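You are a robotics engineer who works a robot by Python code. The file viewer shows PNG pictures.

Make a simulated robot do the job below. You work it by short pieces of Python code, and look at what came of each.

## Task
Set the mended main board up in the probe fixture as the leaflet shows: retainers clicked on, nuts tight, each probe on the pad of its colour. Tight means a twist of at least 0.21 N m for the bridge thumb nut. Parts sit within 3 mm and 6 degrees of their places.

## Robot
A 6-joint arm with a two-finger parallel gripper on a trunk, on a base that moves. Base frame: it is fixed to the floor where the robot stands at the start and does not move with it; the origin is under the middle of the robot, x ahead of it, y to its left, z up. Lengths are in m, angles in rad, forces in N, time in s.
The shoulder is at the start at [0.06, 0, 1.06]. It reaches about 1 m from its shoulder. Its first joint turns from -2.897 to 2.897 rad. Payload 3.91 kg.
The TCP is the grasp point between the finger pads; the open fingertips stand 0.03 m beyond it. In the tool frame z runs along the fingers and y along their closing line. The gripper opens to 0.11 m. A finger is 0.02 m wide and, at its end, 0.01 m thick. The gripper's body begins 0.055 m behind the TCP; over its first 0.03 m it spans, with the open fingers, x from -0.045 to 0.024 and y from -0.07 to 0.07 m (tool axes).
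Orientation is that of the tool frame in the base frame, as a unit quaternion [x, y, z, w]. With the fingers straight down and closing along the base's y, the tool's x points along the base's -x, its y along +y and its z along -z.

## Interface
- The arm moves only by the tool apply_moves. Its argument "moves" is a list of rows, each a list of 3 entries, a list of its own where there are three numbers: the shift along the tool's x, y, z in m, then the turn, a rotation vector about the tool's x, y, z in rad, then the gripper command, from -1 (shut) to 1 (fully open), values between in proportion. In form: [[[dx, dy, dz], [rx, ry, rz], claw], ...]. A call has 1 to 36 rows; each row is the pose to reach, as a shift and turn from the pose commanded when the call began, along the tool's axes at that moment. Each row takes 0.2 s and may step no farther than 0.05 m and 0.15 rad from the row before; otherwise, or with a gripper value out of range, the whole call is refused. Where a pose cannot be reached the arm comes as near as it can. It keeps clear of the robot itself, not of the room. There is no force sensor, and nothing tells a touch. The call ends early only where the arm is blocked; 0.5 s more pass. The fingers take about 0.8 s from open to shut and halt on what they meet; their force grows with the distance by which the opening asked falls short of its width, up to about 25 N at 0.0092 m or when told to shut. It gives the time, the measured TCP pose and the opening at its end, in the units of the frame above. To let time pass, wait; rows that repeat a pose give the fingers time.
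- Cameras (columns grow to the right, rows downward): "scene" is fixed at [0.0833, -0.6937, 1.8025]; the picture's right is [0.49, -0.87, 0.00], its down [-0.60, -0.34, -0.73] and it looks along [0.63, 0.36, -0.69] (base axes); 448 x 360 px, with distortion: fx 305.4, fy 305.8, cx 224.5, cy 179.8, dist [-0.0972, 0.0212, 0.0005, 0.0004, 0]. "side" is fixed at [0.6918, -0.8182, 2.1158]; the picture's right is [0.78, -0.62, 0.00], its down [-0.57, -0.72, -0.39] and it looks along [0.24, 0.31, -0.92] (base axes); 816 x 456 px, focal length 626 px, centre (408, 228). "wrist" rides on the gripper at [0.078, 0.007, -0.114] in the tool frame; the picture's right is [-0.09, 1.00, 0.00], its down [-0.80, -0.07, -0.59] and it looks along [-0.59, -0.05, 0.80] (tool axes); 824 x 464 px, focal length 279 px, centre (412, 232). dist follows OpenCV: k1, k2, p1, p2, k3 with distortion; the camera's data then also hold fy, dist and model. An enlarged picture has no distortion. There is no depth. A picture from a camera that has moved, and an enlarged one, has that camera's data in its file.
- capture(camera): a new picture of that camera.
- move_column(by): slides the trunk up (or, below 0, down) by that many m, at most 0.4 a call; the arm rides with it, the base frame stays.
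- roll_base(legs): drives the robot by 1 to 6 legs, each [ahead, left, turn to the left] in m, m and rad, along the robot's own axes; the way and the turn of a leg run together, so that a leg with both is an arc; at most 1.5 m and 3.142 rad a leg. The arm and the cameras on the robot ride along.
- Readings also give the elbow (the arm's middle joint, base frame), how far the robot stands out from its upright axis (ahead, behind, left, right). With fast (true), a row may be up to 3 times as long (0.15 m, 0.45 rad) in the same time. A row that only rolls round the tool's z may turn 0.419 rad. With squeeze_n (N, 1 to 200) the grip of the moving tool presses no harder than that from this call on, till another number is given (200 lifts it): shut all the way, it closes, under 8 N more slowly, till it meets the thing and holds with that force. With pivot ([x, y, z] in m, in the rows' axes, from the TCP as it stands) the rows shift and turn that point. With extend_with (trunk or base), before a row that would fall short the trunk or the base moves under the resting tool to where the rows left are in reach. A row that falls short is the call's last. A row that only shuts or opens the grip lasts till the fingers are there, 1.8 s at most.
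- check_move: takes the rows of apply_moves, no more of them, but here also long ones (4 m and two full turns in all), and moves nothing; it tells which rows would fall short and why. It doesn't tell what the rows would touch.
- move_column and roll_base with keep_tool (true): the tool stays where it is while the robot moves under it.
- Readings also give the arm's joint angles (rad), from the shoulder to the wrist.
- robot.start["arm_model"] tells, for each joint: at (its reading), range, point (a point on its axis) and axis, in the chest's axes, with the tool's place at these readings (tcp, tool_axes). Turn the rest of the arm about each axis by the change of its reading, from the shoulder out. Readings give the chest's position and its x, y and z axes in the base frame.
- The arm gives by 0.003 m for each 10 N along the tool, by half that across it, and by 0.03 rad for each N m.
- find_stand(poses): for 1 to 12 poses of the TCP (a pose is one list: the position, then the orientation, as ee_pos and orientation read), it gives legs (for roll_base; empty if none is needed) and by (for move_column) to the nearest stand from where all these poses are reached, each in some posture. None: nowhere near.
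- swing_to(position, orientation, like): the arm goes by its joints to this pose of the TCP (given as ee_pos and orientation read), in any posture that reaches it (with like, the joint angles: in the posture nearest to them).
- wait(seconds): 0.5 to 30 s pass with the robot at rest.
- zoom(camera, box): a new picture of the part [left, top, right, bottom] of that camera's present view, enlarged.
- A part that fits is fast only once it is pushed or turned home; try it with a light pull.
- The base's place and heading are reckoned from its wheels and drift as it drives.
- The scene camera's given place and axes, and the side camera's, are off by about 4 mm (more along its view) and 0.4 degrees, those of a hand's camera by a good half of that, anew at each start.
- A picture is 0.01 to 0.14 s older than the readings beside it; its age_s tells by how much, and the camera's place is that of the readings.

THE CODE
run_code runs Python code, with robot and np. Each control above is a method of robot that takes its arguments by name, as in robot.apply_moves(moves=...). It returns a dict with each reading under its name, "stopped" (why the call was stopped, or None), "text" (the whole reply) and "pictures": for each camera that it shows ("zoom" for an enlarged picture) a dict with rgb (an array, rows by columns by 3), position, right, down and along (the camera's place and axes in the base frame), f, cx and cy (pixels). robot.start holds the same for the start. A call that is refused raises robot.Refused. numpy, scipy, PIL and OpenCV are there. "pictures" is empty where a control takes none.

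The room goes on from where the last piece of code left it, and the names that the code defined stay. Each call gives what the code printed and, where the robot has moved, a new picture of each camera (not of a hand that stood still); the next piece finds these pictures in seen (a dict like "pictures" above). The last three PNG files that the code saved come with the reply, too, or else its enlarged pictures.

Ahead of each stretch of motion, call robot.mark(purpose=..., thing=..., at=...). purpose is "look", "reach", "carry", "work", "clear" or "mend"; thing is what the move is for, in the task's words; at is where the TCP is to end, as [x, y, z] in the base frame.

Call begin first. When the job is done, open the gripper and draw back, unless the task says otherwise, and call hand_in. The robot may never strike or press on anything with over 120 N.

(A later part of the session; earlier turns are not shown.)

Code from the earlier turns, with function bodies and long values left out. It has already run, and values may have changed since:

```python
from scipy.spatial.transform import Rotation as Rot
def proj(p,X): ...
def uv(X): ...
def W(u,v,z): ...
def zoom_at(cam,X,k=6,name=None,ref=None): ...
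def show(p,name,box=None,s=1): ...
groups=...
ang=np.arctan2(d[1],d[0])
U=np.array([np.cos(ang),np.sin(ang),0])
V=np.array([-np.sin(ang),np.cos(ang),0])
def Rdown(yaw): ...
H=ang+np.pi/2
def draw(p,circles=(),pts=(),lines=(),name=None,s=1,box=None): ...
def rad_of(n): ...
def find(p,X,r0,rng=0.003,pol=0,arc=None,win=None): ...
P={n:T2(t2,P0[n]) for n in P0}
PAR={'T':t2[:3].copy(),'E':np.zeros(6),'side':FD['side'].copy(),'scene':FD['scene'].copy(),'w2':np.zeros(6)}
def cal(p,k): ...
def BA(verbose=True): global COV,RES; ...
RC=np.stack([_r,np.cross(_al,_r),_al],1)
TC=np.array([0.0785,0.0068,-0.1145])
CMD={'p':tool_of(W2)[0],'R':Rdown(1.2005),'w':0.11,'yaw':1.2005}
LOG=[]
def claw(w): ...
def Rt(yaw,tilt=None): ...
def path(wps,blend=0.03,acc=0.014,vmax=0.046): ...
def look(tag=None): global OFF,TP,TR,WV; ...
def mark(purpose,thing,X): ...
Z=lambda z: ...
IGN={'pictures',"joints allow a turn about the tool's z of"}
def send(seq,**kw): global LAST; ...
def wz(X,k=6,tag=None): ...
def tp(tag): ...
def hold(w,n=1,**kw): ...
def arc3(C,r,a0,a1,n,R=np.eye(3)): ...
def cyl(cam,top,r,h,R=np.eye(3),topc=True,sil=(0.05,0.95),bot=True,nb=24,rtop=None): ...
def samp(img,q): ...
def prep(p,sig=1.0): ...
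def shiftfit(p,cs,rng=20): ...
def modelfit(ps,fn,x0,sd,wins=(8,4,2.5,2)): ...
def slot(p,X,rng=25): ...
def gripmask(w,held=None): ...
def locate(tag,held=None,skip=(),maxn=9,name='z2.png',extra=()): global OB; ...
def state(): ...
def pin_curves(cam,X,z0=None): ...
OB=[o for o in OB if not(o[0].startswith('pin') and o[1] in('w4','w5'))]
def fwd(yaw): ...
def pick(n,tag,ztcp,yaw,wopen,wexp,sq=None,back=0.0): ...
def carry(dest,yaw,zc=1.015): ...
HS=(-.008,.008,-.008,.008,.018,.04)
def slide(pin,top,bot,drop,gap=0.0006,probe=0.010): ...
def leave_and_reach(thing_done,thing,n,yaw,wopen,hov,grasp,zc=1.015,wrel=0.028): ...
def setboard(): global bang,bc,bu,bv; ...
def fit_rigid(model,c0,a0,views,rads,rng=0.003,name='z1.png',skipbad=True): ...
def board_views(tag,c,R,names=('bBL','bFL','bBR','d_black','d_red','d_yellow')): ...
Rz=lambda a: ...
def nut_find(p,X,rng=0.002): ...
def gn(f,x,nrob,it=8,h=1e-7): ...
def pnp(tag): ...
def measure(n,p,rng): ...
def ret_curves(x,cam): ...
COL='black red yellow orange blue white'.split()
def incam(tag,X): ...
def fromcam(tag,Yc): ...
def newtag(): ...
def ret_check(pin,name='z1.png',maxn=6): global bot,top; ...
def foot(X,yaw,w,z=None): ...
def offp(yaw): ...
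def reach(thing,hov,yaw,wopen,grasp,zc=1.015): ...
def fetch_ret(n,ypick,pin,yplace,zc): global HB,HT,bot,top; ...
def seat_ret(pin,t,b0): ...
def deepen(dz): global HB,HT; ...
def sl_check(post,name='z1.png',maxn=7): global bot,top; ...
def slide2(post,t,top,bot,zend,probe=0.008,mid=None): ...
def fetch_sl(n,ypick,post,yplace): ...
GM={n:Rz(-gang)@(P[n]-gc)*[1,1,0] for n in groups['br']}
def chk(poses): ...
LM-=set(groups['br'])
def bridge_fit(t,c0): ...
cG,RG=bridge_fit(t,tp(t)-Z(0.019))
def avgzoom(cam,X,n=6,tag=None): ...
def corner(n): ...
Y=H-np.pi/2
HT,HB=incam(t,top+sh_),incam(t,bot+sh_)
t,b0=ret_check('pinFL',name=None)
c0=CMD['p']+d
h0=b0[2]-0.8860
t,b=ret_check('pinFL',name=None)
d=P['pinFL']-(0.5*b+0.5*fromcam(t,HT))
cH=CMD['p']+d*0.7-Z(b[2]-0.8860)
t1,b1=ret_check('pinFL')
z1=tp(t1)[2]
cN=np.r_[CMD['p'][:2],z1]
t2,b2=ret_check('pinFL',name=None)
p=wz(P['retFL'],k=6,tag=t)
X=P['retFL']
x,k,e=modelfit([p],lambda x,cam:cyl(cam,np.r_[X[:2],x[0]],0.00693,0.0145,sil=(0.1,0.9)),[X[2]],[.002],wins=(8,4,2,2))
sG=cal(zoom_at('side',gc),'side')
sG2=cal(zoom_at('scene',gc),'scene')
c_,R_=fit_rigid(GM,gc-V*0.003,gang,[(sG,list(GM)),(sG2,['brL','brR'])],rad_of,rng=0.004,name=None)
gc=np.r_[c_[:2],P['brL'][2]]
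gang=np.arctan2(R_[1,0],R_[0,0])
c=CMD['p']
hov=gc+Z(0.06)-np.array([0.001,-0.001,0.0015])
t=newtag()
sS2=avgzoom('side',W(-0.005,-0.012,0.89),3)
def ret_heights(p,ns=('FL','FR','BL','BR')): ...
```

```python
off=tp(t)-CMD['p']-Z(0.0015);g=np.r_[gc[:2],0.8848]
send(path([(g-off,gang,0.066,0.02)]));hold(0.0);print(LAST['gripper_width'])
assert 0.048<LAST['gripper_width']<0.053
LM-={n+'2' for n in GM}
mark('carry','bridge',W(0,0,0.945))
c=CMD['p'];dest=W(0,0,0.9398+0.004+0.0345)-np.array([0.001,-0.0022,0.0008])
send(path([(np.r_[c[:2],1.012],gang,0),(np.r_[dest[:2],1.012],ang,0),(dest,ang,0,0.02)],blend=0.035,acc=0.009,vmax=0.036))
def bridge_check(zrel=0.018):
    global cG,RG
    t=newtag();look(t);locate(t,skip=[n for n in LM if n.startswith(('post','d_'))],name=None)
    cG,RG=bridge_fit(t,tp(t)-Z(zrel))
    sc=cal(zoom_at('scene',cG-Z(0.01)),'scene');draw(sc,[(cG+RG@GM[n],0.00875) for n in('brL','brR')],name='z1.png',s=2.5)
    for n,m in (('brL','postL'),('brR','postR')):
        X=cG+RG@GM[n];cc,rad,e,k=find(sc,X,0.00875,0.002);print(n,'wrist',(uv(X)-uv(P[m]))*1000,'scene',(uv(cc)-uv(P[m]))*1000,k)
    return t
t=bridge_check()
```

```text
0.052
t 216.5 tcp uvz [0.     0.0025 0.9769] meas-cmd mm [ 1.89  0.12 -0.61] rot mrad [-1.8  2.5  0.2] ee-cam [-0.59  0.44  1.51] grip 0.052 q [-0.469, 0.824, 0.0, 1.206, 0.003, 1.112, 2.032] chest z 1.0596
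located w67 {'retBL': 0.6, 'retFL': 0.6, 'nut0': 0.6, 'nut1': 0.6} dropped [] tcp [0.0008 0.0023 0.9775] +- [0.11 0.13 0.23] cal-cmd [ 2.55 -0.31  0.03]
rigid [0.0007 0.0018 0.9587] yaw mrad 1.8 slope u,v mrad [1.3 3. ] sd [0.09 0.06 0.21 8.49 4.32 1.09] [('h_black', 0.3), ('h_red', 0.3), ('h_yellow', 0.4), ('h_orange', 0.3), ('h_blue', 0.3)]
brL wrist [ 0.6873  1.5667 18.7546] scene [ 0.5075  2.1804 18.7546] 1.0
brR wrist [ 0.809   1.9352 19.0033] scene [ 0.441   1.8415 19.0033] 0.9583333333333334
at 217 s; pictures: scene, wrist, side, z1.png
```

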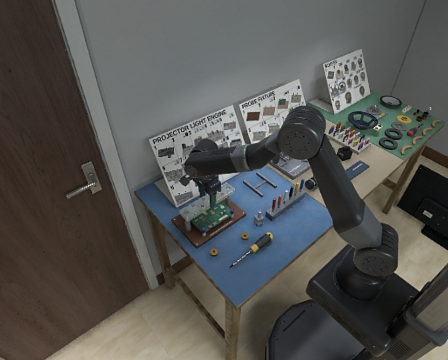

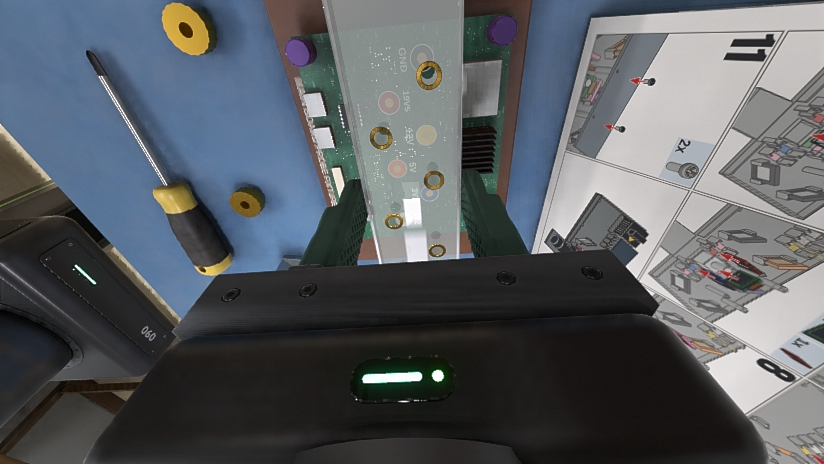

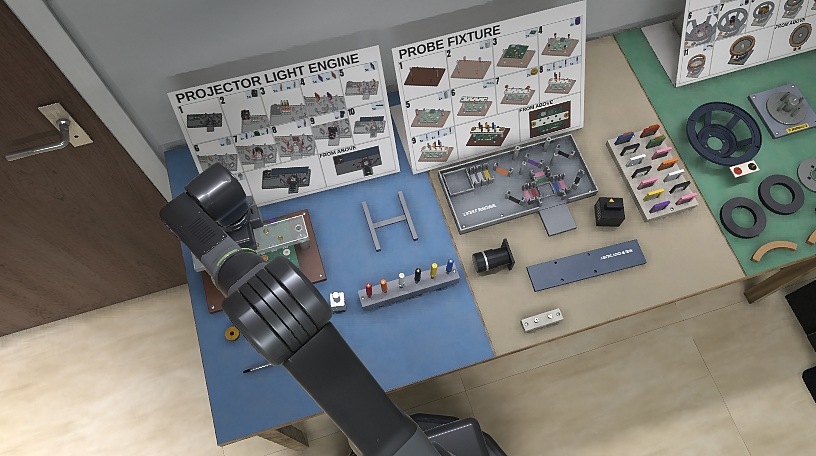

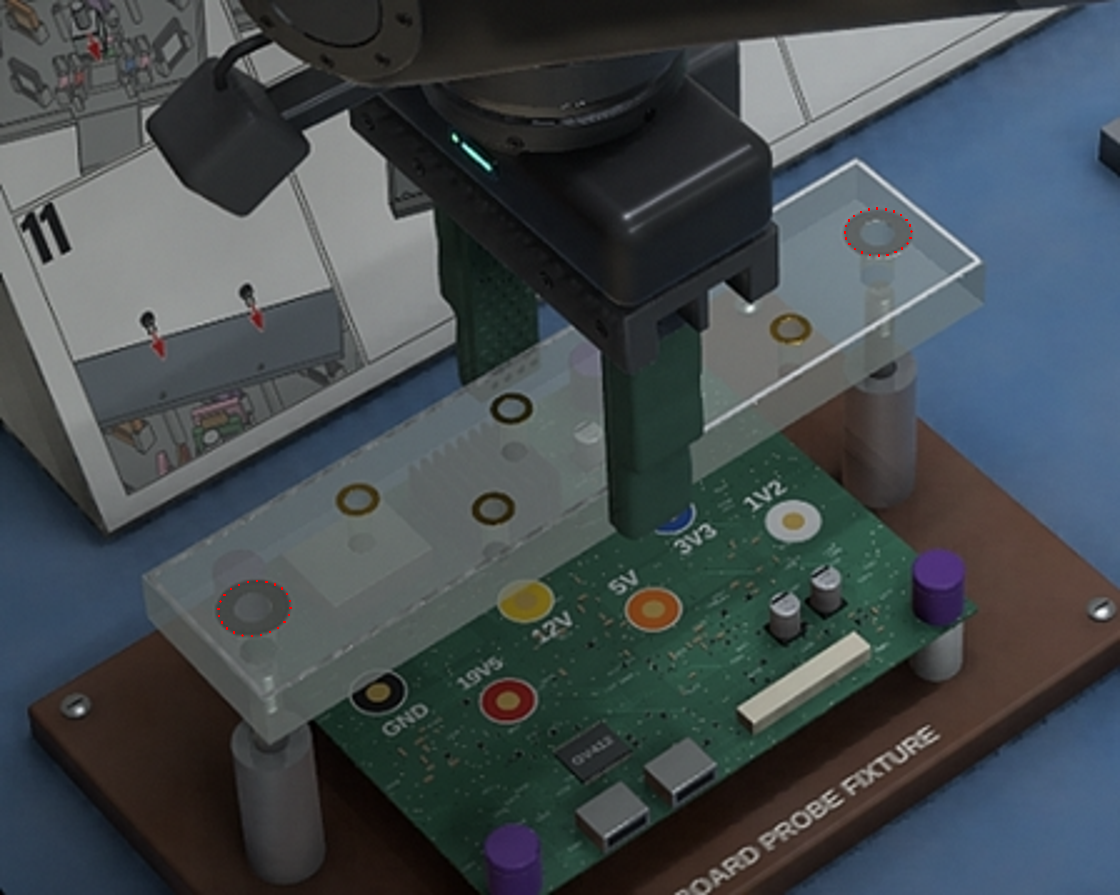

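```python
c0=CMD['p']-U*0.00062-V*0.0018;lag0=(tp(t)-CMD['p'])[2]
send([(c0-Z(s),CMD['R'],0,ang) for s in (0.0003,0.0012,0.004,0.007)])
t=bridge_check(0.0188)
assert (tp(t)-CMD['p'])[2]-lag0<0.0015 and cG[2]<0.9535
d=-(uv(cG)[0]*U+uv(cG)[1]*V)*0.7
send(path([(CMD['p']+d-Z(cG[2]-0.9262),ang,0,0.008)]))
t=bridge_check(0.0188)
```

```text
t 217.9 tcp uvz [-0.0013 -0.0001  0.9717] meas-cmd mm [ 0.96 -0.38  1.21] rot mrad [-0.8  1.6 -1. ] ee-cam [-0.14  0.41 -1.11] grip 0.052 q [-0.473, 0.829, 0.0, 1.22, 0.003, 1.091, 2.035] chest z 1.0596
located w68 {'retFL': 0.5, 'nut0': 0.0, 'nut1': 0.9} dropped [] tcp [ 0.0004 -0.      0.9713] +- [0.13 0.22 0.45] cal-cmd [ 2.55 -0.89  0.75]
rigid [ 0.0003 -0.0006  0.9525] yaw mrad 1.2 slope u,v mrad [1.5 4.3] sd [0.09 0.06 0.21 8.49 4.33 1.1 ] [('h_black', 0.4), ('h_red', 0.3), ('h_yellow', 0.5), ('h_orange', 0.3), ('h_blue', 0.3)]
brL wrist [ 0.2738 -0.6843 12.4745] scene [-0.0062 -0.9582 12.4745] 1.0
brR wrist [ 0.3956 -0.4394 12.7628] scene [-0.3685 -1.5848 12.7628] 0.9583333333333334
t 219.0 tcp uvz [-0.0012 -0.0001  0.9441] meas-cmd mm [ 1.14 -0.87 -0.14] rot mrad [-2.1 -0.5 -2.2] ee-cam [-0.14  1.14  1.19] grip 0.052 q [-0.473, 0.867, 0.0, 1.232, 0.002, 1.044, 2.035] chest z 1.0596
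located w69 {'retFL': 0.3, 'retBL': 0.2, 'nut1': 0.6} dropped [] tcp [-0.0002  0.0005  0.945 ] +- [0.08 0.1  0.2 ] cal-cmd [ 2.33 -0.67  0.77]
rigid [-0.0001 -0.0001  0.9262] yaw mrad 0.5 slope u,v mrad [5.4 2.3] sd [0.09 0.06 0.21 8.43 4.29 1.1 ] [('h_black', 0.3), ('h_red', 0.2), ('h_yellow', 0.4), ('h_orange', 0.2), ('h_blue', 0.2)]
brL wrist [ -0.2009  -0.1132 -14.1533] scene [ -0.3822   0.6029 -14.1533] 0.8472222222222222
brR wrist [ -0.0816  -0.0177 -13.0885] scene [ -0.8225   0.0974 -13.0885] 0.9305555555555556
at 219 s; pictures: scene, wrist, side, z1.png
```

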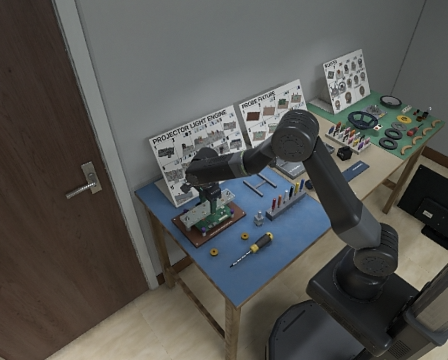

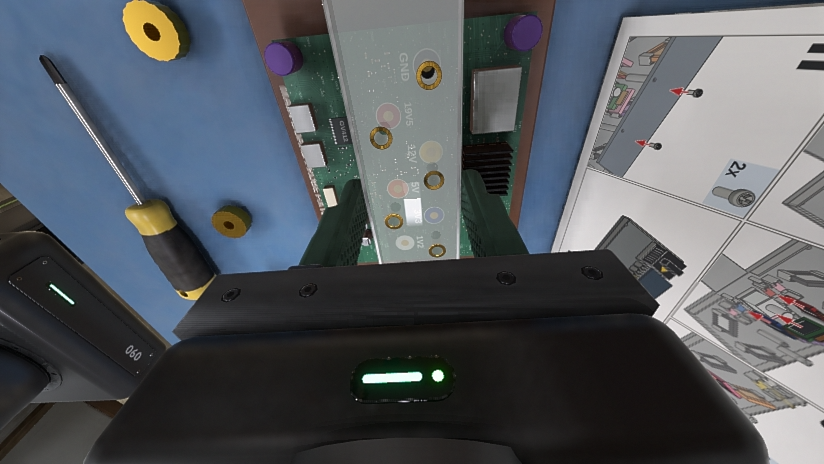

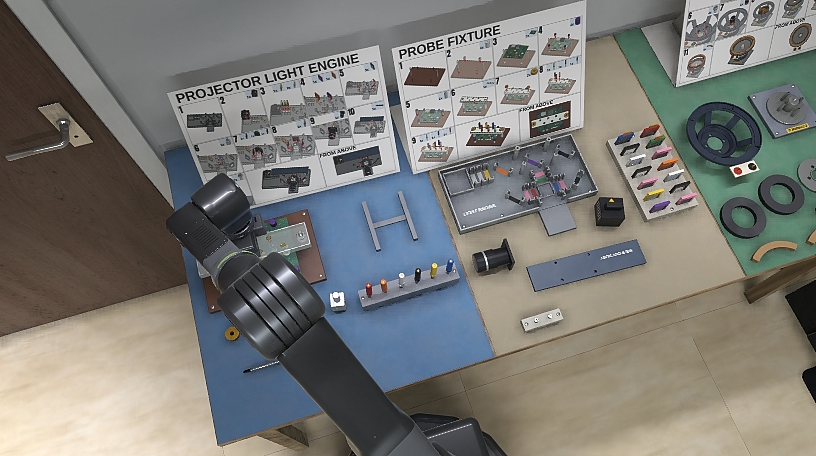

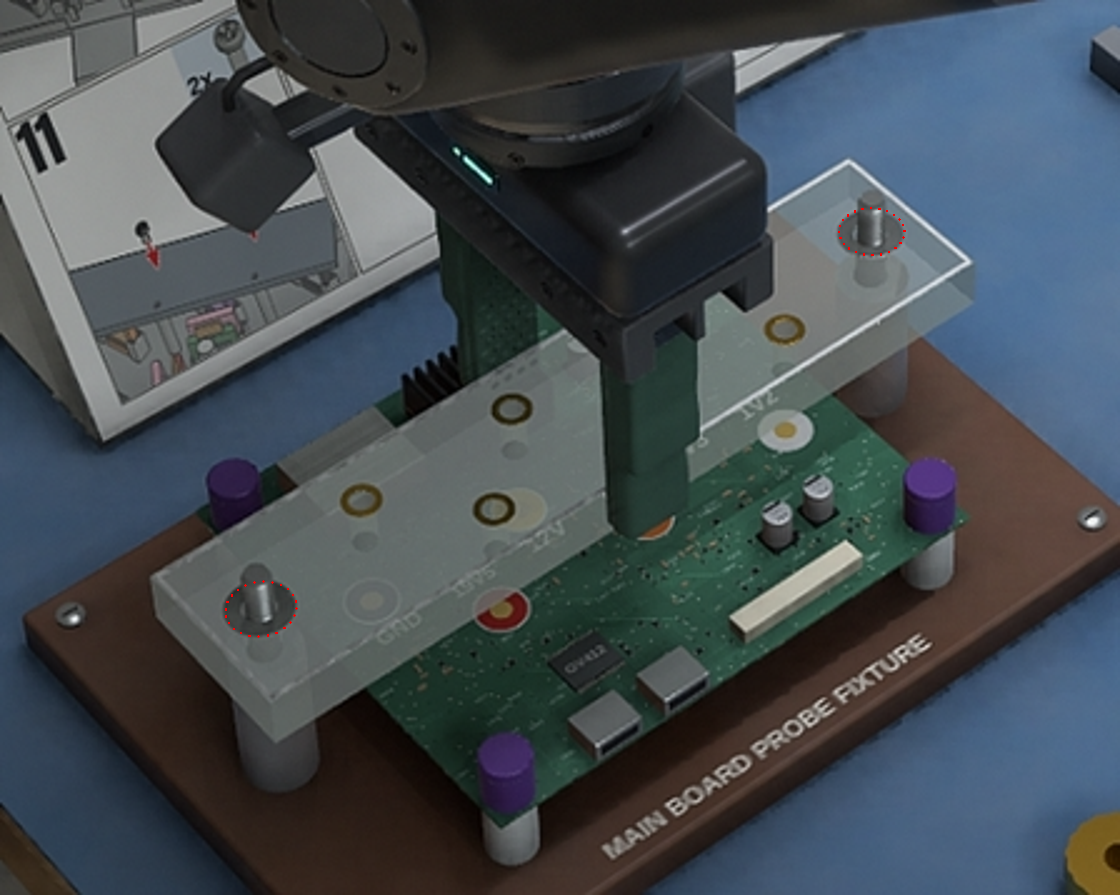

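```python
import time
A=np.array([(l[3].T@(l[2]-np.array(l[4]))) for l in LOG]);print('my tcp - reading, tool axes mm',A.mean(0)*1000,A.std(0)*1000,len(A))
B=np.array([Rot.from_matrix(l[3].T@Rot.from_quat(l[5]).as_matrix()).as_rotvec() for l in LOG]);print(B.mean(0)*1000,B.std(0)*1000)
OB=[o for o in OB if not(o[0]=='retFL' and o[1]=='w56')]
groups['b2']=['d_'+c+'2' for c in COL];groups['ret2']=['retBL','retBR','retFL','retFR']
Pold={k:v.copy() for k,v in P.items()};PARold={k:v.copy() for k,v in PAR.items()}
cnt={}
for o in OB: cnt.setdefault(o[0],set()).add(o[1])
groups['ret2']=[n for n in groups['ret2'] if len(cnt.get(n,()))>1]
t0=time.time();BA();print(time.time()-t0)
for n in ('postL','postR','scrFL','scrBR','retBL','retFL','d_black2','d_white2','nut0','nut1','p_red','p_white'): print(n,uv(P[n]),((P[n]-Pold[n])*1000).round(2))
print(np.std([PAR[k] for k in PAR if k[0]=='w'],0)*1000)
```

```text
my tcp - reading, tool axes mm [-0.4977 -0.3122  0.4395] [0.965  0.9834 0.9487] 67
[-0.2828  0.9406 -1.2769] [1.4715 1.5866 1.7169]
rms 0.36 E [-0.29  1.23  1.9   2.03 -0.7   0.14] +- [0.19 0.85 1.13 0.38 0.39 0.4 ] bad []
1.9503931999206543
postL [-0.1    -0.      0.9397] [-0.48  0.97 -0.11]
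postR [0.1    0.     0.9397] [-0.33  0.77 -0.16]
scrFL [-0.115 -0.075  0.866] [-0.48  1.09 -0.27]
scrBR [0.1149 0.075  0.866 ] [-0.3   0.83 -0.28]
retBL [-0.0699  0.0591  0.9002] [-0.28  0.99 -0.34]
retFL [-0.07   -0.0591  0.9002] [-0.44  0.82 -0.35]
d_black2 [-0.06    0.0127  0.8854] [-0.27  0.87 -0.31]
d_white2 [ 0.06   -0.0114  0.8854] [-0.26  0.8  -0.31]
nut0 [-0.0878 -0.1415  0.8638] [-0.44  0.98 -0.45]
nut1 [ 0.0452 -0.1617  0.8638] [-0.39  0.82 -0.45]
p_red [ 0.202  -0.154   0.9498] [-0.16  0.69 -0.78]
p_white [ 0.2701 -0.1541  0.9498] [-0.08  0.44 -0.79]
[0.5509 0.6288 0.5943 0.3915 0.4209 0.7828]
at 219 s; pictures: none, as the robot has not moved
```

```python
RC=Rot.from_rotvec(-B.mean(0)).as_matrix()@RC;TC=TC+A.mean(0);print(TC)
def rows_of(part):
    p0,R0=CMD['p'],CMD['R'];rows=[]
    for p,R,w,y in part:
        rv=Rot.from_matrix(R0.T@R).as_rotvec()
        if np.hypot(rv[0],rv[1])<1e-7: rv=np.array([0,0,-(y-CMD['yaw'])])
        rows.append([[float(x) for x in R0.T@(p-p0)],[float(x) for x in rv],claw(w)])
    return rows
def send(seq,**kw):
    global LAST
    out=None
    for i in range(0,len(seq),36):
        part=seq[i:i+36];out=robot.apply_moves(moves=rows_of(part),**kw);LAST=out
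        CMD.update(p=np.array(part[-1][0],float),R=part[-1][1],w=part[-1][2],yaw=part[-1][3])
        extra={k:v for k,v in out.items() if k not in robot.start and k not in IGN}
        if out['stopped'] or extra: print('!!',out['stopped'],extra)
        if out['stopped']: raise RuntimeError('stopped')
    return out
def path(wps,blend=0.03,acc=0.014,vmax=0.046,ka=3.1):
    t0=Rot.from_matrix(CMD['R']@Rdown(CMD['yaw']).T).as_rotvec()
    K=[np.r_[CMD['p'],CMD['yaw'],CMD['w'],t0]];vs=[]
    for w in wps:
        K.append(np.r_[w[0],w[1],w[2],(w[4] if len(w)>4 and w[4] is not None else K[-1][5:8])]);vs.append(w[3] if len(w)>3 and w[3] else vmax)
    dist=lambda a,b:max(np.linalg.norm(a[:3]-b[:3]),np.hypot(a[3]-b[3],np.linalg.norm(a[5:]-b[5:]))/ka,1e-7)
    L=[dist(K[i],K[i+1]) for i in range(len(K)-1)];D=[K[0]];VL=[vs[0]]
    b=[0]+[min(blend,0.45*L[i],0.45*L[i+1]) for i in range(len(L)-1)]+[0]
    for i in range(len(L)):
        A=K[i]+(K[i+1]-K[i])*b[i]/L[i];B=K[i+1]-(K[i+1]-K[i])*b[i+1]/L[i]
        for s in np.linspace(0,1,60)[1:]: D.append(A+(B-A)*s);VL.append(vs[i])
        if i<len(L)-1:
            C=K[i+1]+(K[i+2]-K[i+1])*b[i+1]/L[i+1]
            for s in np.linspace(0,1,30)[1:]: D.append((1-s)**2*B+2*s*(1-s)*K[i+1]+s*s*C);VL.append(vs[i] if s<.5 else vs[i+1])
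    D=np.array(D);ds=np.array([dist(D[i],D[i+1]) for i in range(len(D)-1)]);v=np.array(VL);v[0]=min(v[0],0.005);v[-1]=min(v[-1],0.003)
    for i in range(len(ds)): v[i+1]=min(v[i+1],np.sqrt(v[i]**2+2*acc*ds[i]))
    for i in range(len(ds))[::-1]: v[i]=min(v[i],np.sqrt(v[i+1]**2+2*acc*ds[i]))
    T=np.r_[0,np.cumsum(ds/(0.5*(v[1:]+v[:-1])))];n=max(1,int(np.ceil(T[-1])))
    Q=np.stack([np.interp(np.linspace(0,T[-1],n+1)[1:],T,D[:,j]) for j in range(8)],1)
    return [(q[:3],Rt(q[3],q[5:]),float(q[4]),float(q[3])) for q in Q]
def chk(poses): print(robot.check_move(moves=rows_of([(p,Rdown(y),0.05,y) for p,y in poses]))['text'])
YN=H+0.9;YA=H+3.4
chk([(CMD['p']+Z(0.05),CMD['yaw']),(P['nut0']+Z(0.12),H),(P['nut0']+Z(0.02),YN),(P['postL']+Z(0.07),H+2.2),(P['postL']+Z(0.035),YA),(P['postL']+Z(0.03),H+1),(P['postL']+Z(0.025),H-1),(P['postL']+Z(0.02),H-2.24)])
OFFP=np.array([0.001,-0.0003,0.0])
mark('clear','bridge',CMD['p']+Z(0.05));hold(0.066)
mark('reach','thumb nut',P['nut0']+Z(0.021));c=CMD['p'];hov=P['nut0']+Z(0.06)-OFFP
send(path([(np.r_[c[:2],0.995],CMD['yaw'],0.066),(np.r_[hov[:2],0.995],YN,0.044),(hov,YN,0.044)],blend=0.02,ka=6.5),fast=True)
t=newtag();look(t);locate(t,name=None)
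p=wz(P['nut0'],k=5,tag=t);c,rad,e,k=nut_find(p,P['nut0']);c2,r2_,e2,k2=find(p,c,0.0043,0.0005,win=0.0006);print((uv(c)-uv(P['nut0']))*1000,rad,r2_,c2-c)
draw(p,[(c,rad),(c2,r2_)],name='z1.png')
```

```text
[ 0.078   0.0065 -0.1141]
every row is in reach
t 223.2 tcp uvz [-0.0869 -0.141   0.9234] meas-cmd mm [ 2.04 -0.16 -0.38] rot mrad [-3.2 -3.3  2.5] ee-cam [-0.94 -1.12  1.4 ] grip 0.0442 q [-0.756, 0.757, 0.0, 1.541, -0.002, 0.845, -0.152] chest z 1.0601
located w70 {'nut0': 0.5, 'd_red2': 0.2, 'scrFL': 0.2, 'd_orange2': 0.2, 'd_yellow2': 0.3, 'd_white2': 0.3, 'd_blue2': 0.1} dropped ['retFR'] tcp [-0.088  -0.1424  0.9236] +- [0.12 0.15 0.18] cal-cmd [ 0.49 -1.06 -0.15]
[ 0.1314 -0.0149  0.    ] 0.013964113916636451 0.004358948762131804 [0. 0. 0.]
at 223 s; pictures: scene, wrist, side, z1.png
```

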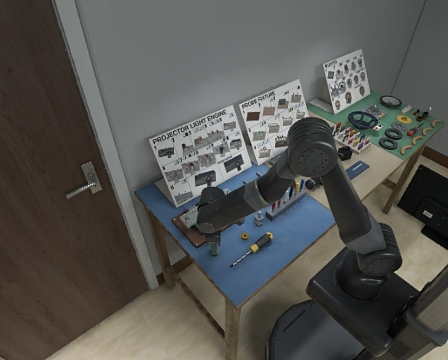

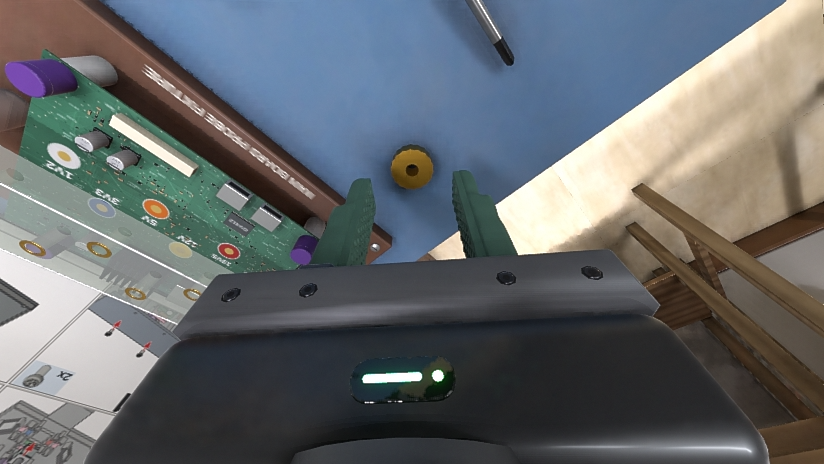

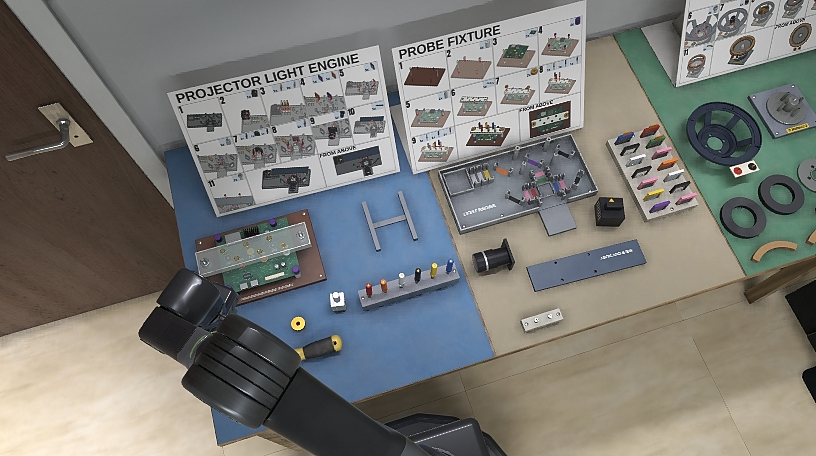

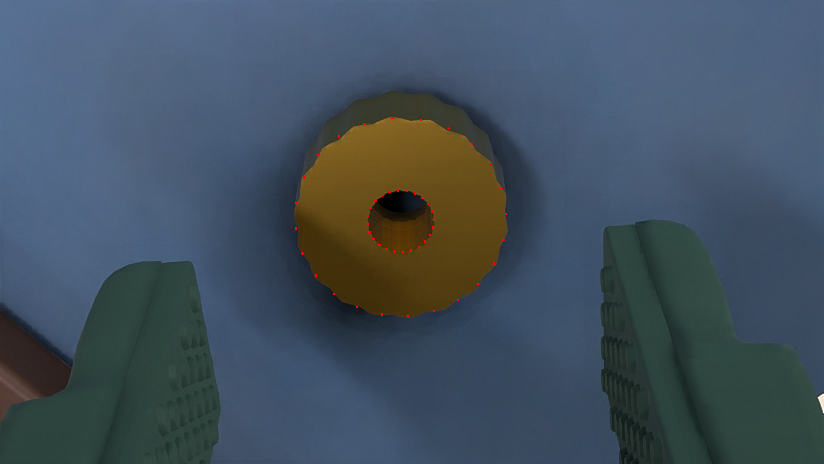

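```python
for n in ('BR','FR'): P['ret'+n]=np.r_[P['pin'+n][:2],0.9002]
for n in ('FR','FL'):
    X=P['ret'+n];p=wz(X-Z(0.007),k=6,tag=t)
    x,k,e=modelfit([p],lambda x,cam:cyl(cam,np.r_[X[:2],x[0]],0.00693,0.0145,sil=(0.1,0.9)),[X[2]],[.002],wins=(8,4,2,2));print(n,'height over nominal mm',(x[0]-X[2])*1000,k)
# the bridge's probe holes as landmarks
sG=cal(zoom_at('side',W(0.02,0,0.926)),'side');c0=W(0,0,0.926)
v=[(sG,['h_'+c for c in COL])]+[(wz(c0+Rz(ang)@GM[n],k=6,tag=t),[n]) for n in ('h_red','h_orange','h_white')]
cG,RG=fit_rigid(GM,c0,ang,v,rad_of,name=None)
for c in COL: P['h_'+c+'3']=np.r_[(cG+RG@GM['h_'+c])[:2],cG[2]]
pick('nut0',t,0.885,YN,0.042,0.028)
HNUT=(-.015,.015,-.015,.015,.02,.036)
t=newtag();look(t);locate(t,held=HNUT,name=None)
def nut_in_hand(t,X0,name='z1.png',ztop=None):
    p=wz(TP+Z(-0.024),k=5,tag=t);c,r_,e,k=find(p,X0,0.00436,0.0025,win=0.0005)
    def fn(x,cam):
        a=np.arctan2(*(cam-x[:3])[1::-1]);return [arc3(x[:3],0.00436,0,6.15,40),arc3(x[:3],0.01397,a-0.9,a+0.9,40),arc3(x[:3],0.01397,a+np.pi-0.9,a+np.pi+0.9,40)]
    draw(p,[(c,r_),(c,0.014),(c-Z(0.0138),0.014)],name=name)
    return c,r_,p
c,r_,p=nut_in_hand(t,P['nut0']);HT=incam(t,c);print('nut in tool mm',(TR.T@(c-tp(t)))*1000,r_)
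inh=c-tp(t)
mark('carry','thumb nut',np.r_[P['postL'][:2],0.975])
dest=P['postL']+Z(0.005+0.0138)-Rz(YA-YN)@inh-OFFP;c=CMD['p']
send(path([(np.r_[c[:2],0.99],YN+0.6,0),(np.r_[dest[:2],0.995],YA,0),(dest,YA,0,0.02)],blend=0.03,ka=6.5),fast=True)
t=newtag();look(t);locate(t,held=HNUT,skip=['postL'],name='z2.png')
X=fromcam(t,HT);c,r_,p=nut_in_hand(t,X);print('nut top - post',(uv(X)-uv(P['postL']))*1000,(uv(c)-uv(P['postL']))*1000,r_)
```

```text
FR height over nominal mm 0.050770754441598065 0.55
FL height over nominal mm 0.24715921070228575 0.85
rigid [-0.0002  0.0004  0.9258] yaw mrad 2.1 slope u,v mrad [-1.2  5.4] sd [0.06 0.1  0.16 9.57 4.48 2.15] [('h_black', 0.4), ('h_red', 0.6), ('h_yellow', 0.3), ('h_orange', 0.6), ('h_blue', 0.2), ('h_white', 0.1), ('h_red', 0.6), ('h_orange', 0.1)]
grip 0.0268
t 225.8 tcp uvz [-0.0875 -0.1417  0.884 ] meas-cmd mm [ 0.66 -1.29 -1.12] rot mrad [-6.  -2.7  3.9] ee-cam [ 1.13 -0.66  1.07] grip 0.0268 q [-0.756, 0.833, 0.0, 1.552, -0.002, 0.761, -0.154] chest z 1.0601
located w71 {'d_orange2': 0.4, 'd_yellow2': 0.3, 'd_blue2': 0.3} dropped [] tcp [-0.0879 -0.1418  0.8846] +- [0.24 0.34 0.28] cal-cmd [ 0.24 -1.3  -0.58]
nut in tool mm [-0.3736 -0.4177 20.7891] 0.004384344557056715
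t 228.7 tcp uvz [-0.1005 -0.0013  0.9793] meas-cmd mm [-0.37 -1.54 -0.04] rot mrad [-0.8 -1.3 -0.7] ee-cam [ 0.97  1.26 -0.98] grip 0.0268 q [-0.614, 0.901, 0.0, 1.052, 0.0, 1.189, -2.791] chest z 1.0606
located w72 {'d_black2': 0.3, 'd_red2': 0.4, 'd_yellow2': 0.3, 'd_orange2': 0.2, 'd_blue2': 0.2, 'retBL': 1.4, 'd_white2': 0.2, 'postR': 0.1, 'scrBL': 0.2} dropped [] tcp [-0.0998 -0.0012  0.9792] +- [0.09 0.11 0.17] cal-cmd [ 0.34 -1.67 -0.14]
nut top - post [-0.0818 -1.6506 18.6576] [-0.0725 -1.6305 18.6576] 0.004398759831664719
at 229 s; pictures: scene, wrist, side, z2.png, z1.png
```

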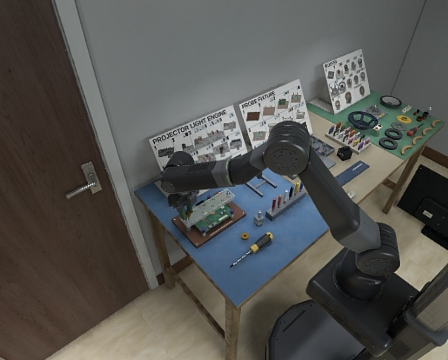

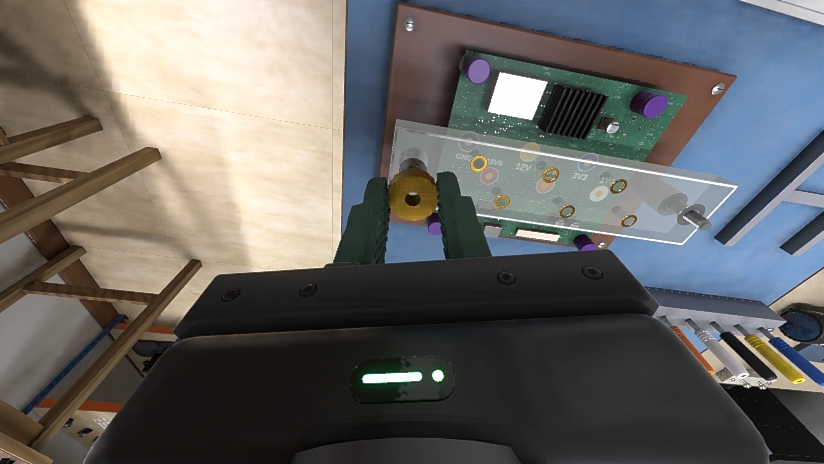

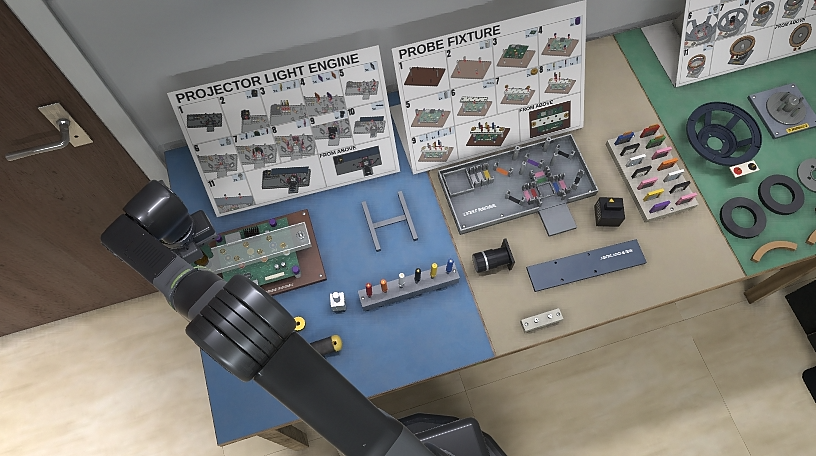

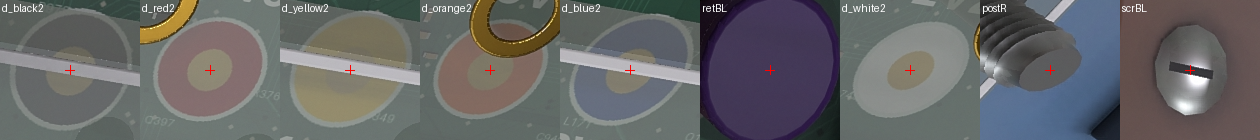

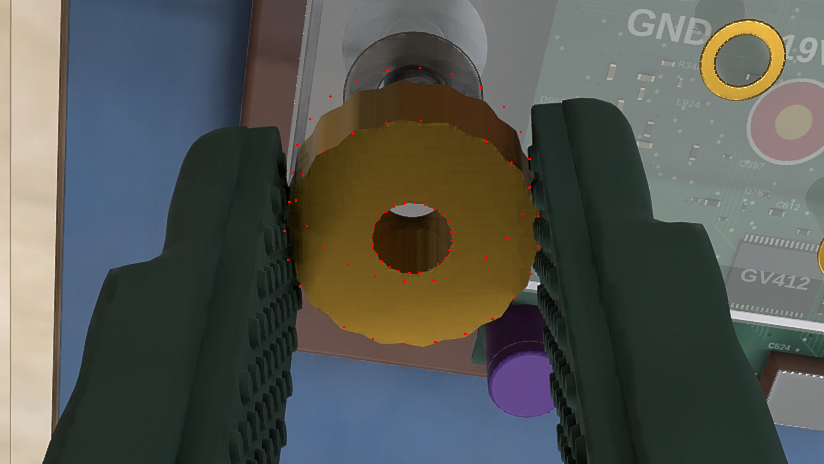

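```python
def nut_state(post,name='z1.png',maxn=7):
    t=newtag();look(t);locate(t,held=HNUT,skip=[post],name=None,maxn=maxn)
    X=fromcam(t,HT);c,r_,p=nut_in_hand(t,X,name=name)
    print('nut top - post',((uv(X)-uv(P[post]))*1000).round(2),'slip px',(proj(p,c)-proj(p,X)).round(1),'gap to bridge mm',round((X[2]-0.0138-0.9259)*1000,2),'lag z',round((tp(t)-CMD['p'])[2]*1000,2))
    return t,X,p
d=P['postL']-X;d[2]=0;c0=CMD['p']+d
mark('work','thumb nut',np.r_[P['postL'][:2],0.9605])
send([(c0-Z(s),CMD['R'],0,YA) for s in (0.0015,0.0035,0.006,0.008)])
t,X,p=nut_state('postL')
```

```text
t 229.7 tcp uvz [-0.101   0.0023  0.9712] meas-cmd mm [-0.26  0.5  -0.11] rot mrad [-2.2 -0.2 -2.2] ee-cam [ 0.8 -1.1 -0.1] grip 0.0268 q [-0.613, 0.915, 0.0, 1.051, 0.0, 1.176, -2.791] chest z 1.0606
located w73 {'d_black2': 0.4, 'd_red2': 0.3, 'd_yellow2': 0.3, 'd_orange2': 0.3, 'retBL': 0.6, 'd_blue2': 0.3, 'd_white2': 0.1} dropped [] tcp [-0.0997  0.0012  0.9712] +- [0.1  0.13 0.24] cal-cmd [ 0.55 -1.   -0.08]
nut top - post [-0.05  0.66 10.73] slip px [-0.1  0. ] gap to bridge mm 10.75 lag z -0.08
at 230 s; pictures: scene, wrist, side, z1.png
```

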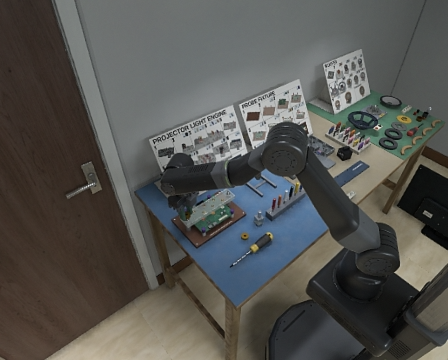

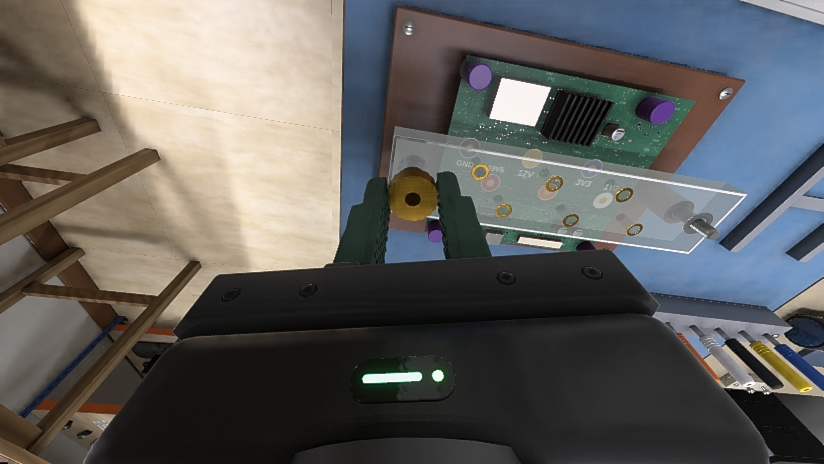

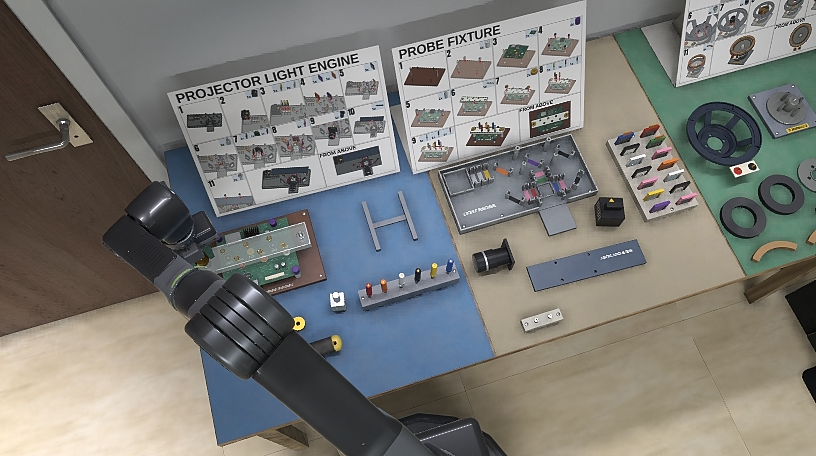

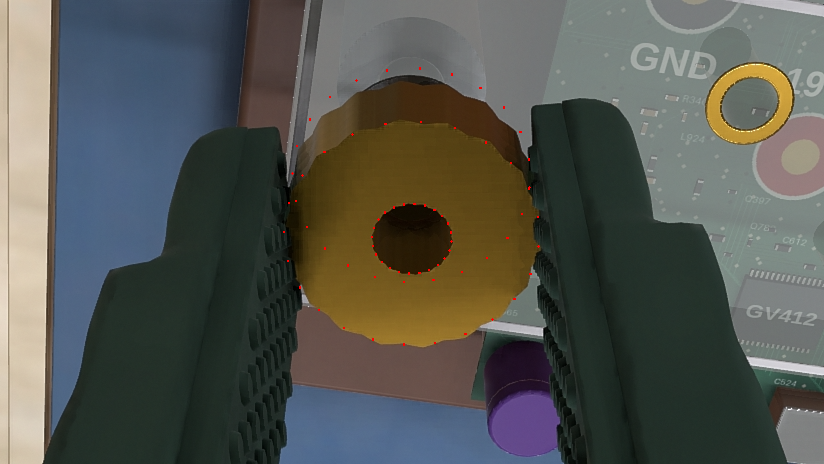

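```python
c0=CMD['p']-V*0.0005
send([(c0-Z(s),CMD['R'],0,YA) for s in (0.0005,0.002,0.004)])
t,X,p=nut_state('postL')
if (tp(t)-CMD['p'])[2]<0.0008:
    d=P['postL']-X;d[2]=0;c0=CMD['p']+d*0.7
    send([(c0-Z(s),CMD['R'],0,YA) for s in (0.001,0.0025,0.004)])
    t,X,p=nut_state('postL')
```

```text
t 230.6 tcp uvz [-0.0995  0.0008  0.9663] meas-cmd mm [ 0.85 -0.96 -1.05] rot mrad [-0.5 -1.1 -0.4] ee-cam [0.76 1.24 1.14] grip 0.0268 q [-0.613, 0.918, 0.0, 1.058, 0.0, 1.166, -2.793] chest z 1.0606
located w74 {'d_black2': 0.2, 'd_yellow2': 0.3, 'd_orange2': 0.2, 'retBL': 1.5, 'd_blue2': 0.2, 'd_white2': 0.3, 'postR': 0.1} dropped [] tcp [-0.0993  0.0005  0.9671] +- [0.09 0.12 0.21] cal-cmd [ 0.86 -1.33 -0.21]
nut top - post [0.36 0.   6.59] slip px [-0.1 -0. ] gap to bridge mm 6.61 lag z -0.21
t 231.4 tcp uvz [-0.0991  0.0008  0.9648] meas-cmd mm [ 1.38 -1.18  1.48] rot mrad [ 0.8  1.2 -2.3] ee-cam [-1.02  0.36  1.6 ] grip 0.0262 q [-0.613, 0.92, 0.0, 1.058, 0.002, 1.162, -2.793] chest z 1.0607
located w75 {'d_black2': 0.3, 'd_red2': 0.3, 'd_yellow2': 0.4, 'd_orange2': 0.2, 'retBL': 1.1, 'd_blue2': 0.2, 'd_white2': 0.3} dropped [] tcp [-0.0996  0.0006  0.9658] +- [0.1  0.13 0.24] cal-cmd [ 0.83 -1.23  2.45]
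nut top - post [-0.01  0.09  5.25] slip px [ 0.  -0.5] gap to bridge mm 5.28 lag z 2.45
at 231 s; pictures: scene, wrist, side, z1.png
```

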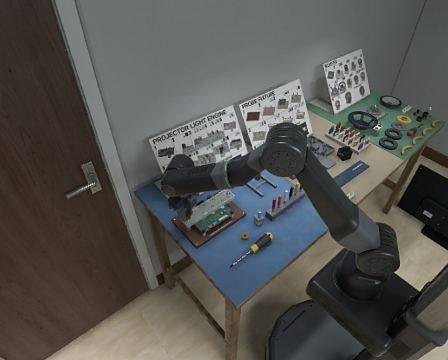

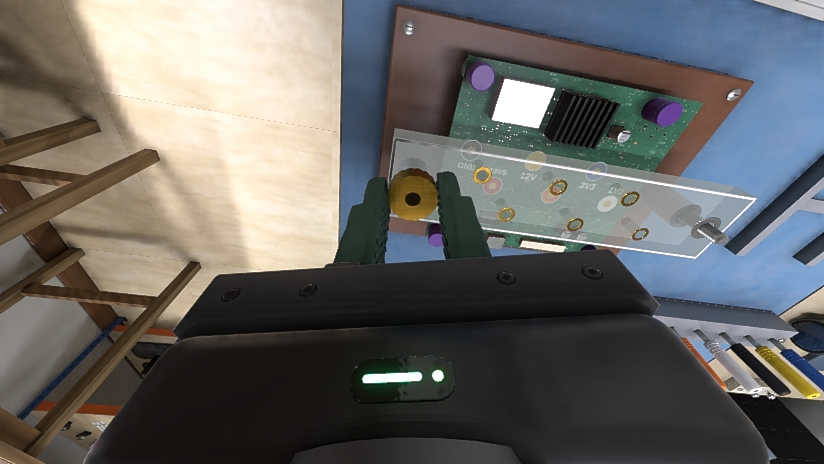

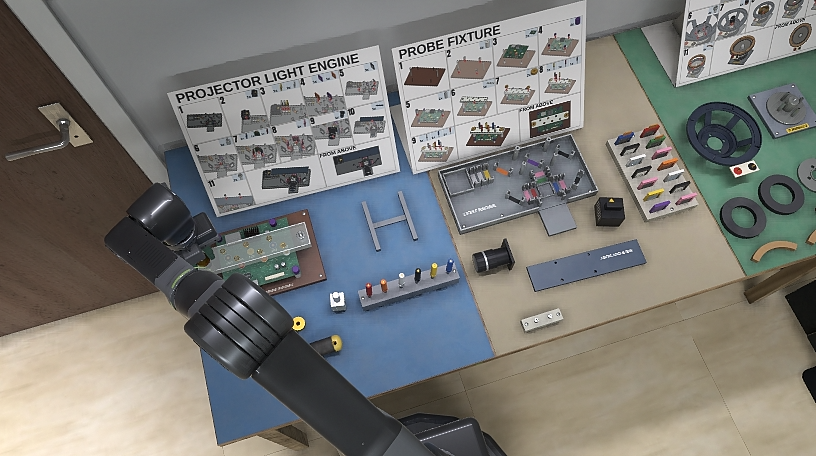

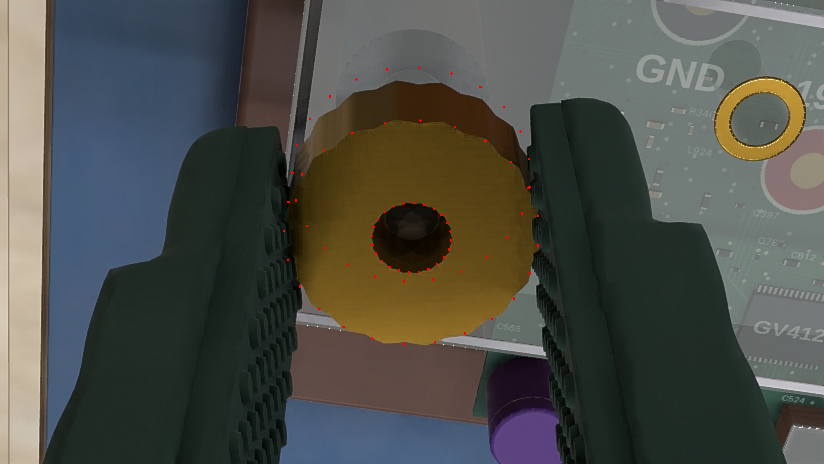

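```python
def turn_rows(y1,w,dz=0,step=0.38):
    y0=CMD['yaw'];c=CMD['p'];D=abs(y1-y0);ramp=[0.12,0.26]
    if D<1.0: n=max(2,int(np.ceil(D/0.12)));s=np.linspace(0,1,n+1)[1:]
    else:
        n=int(np.ceil((D-2*sum(ramp))/step));st=np.r_[ramp,[(D-2*sum(ramp))/n]*n,ramp[::-1]];s=np.cumsum(st)/D
    return [(c+Z(dz*f),Rdown(y0+(y1-y0)*f),w,y0+(y1-y0)*f) for f in s]
def phase(p,c):
    """turn angle of the nut's 16-or-so flutes, from its outline"""
    img=prep(p);a0=np.arctan2(*(p['position']-c)[1::-1]);th=a0+np.r_[np.linspace(-1.0,1.0,120),np.pi+np.linspace(-1.0,1.0,120)]
    D=np.stack([np.cos(th),np.sin(th),0*th],1);rr=np.linspace(0.0132,0.0148,49);S=samp(img,proj(p,c+rr[None,:,None]*D[:,None]));g=np.linalg.norm(np.gradient(S,axis=1),axis=2);re=rr[g.argmax(1)]
    M=np.stack([np.ones(240),np.cos(th),np.sin(th),np.cos(2*th)],1);re=re-M@np.linalg.lstsq(M,re,rcond=None)[0]
    F={k:np.mean(re*np.exp(-1j*k*th)) for k in range(12,26)};k=max(F,key=lambda k:abs(F[k]));return k,F
def yawlag(t):
    R=Rot.from_rotvec(PAR[t][3:]).as_matrix()@TR;return Rot.from_matrix(R@CMD['R'].T).as_rotvec()[2]
k,F=phase(p,X);print(k,{a:round(abs(b)*1000,3) for a,b in F.items()},'yaw lag',yawlag(t))
YE=H-2.24
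send(turn_rows(YE,0))
t,X,p=nut_state('postL');print('yaw lag',yawlag(t))
```

```text
18 {12: np.float64(0.014), 13: np.float64(0.011), 14: np.float64(0.021), 15: np.float64(0.013), 16: np.float64(0.059), 17: np.float64(0.013), 18: np.float64(0.116), 19: np.float64(0.01), 20: np.float64(0.047), 21: np.float64(0.017), 22: np.float64(0.03), 23: np.float64(0.002), 24: np.float64(0.021), 25: np.float64(0.021)} yaw lag -0.0025971835309881505
t 235.2 tcp uvz [-0.1006 -0.      0.9655] meas-cmd mm [-0.29 -1.4   2.17] rot mrad [-7.5  2.5 -0.5] ee-cam [ 1.14  0.89 -0.88] grip 0.0267 q [-0.613, 0.925, 0.0, 1.051, 0.005, 1.171, 2.843] chest z 1.0605
located w76 {'retBL': 1.0, 'scrBL': 0.8} dropped [] tcp [-0.1001  0.0007  0.9647] +- [0.21 0.12 0.51] cal-cmd [ 0.43 -0.89  1.4 ]
nut top - post [-0.12  0.    4.2 ] slip px [-0.4 -1.2] gap to bridge mm 4.23 lag z 1.4
yaw lag -0.00033716437482078046
at 235 s; pictures: scene, wrist, side, z1.png
```

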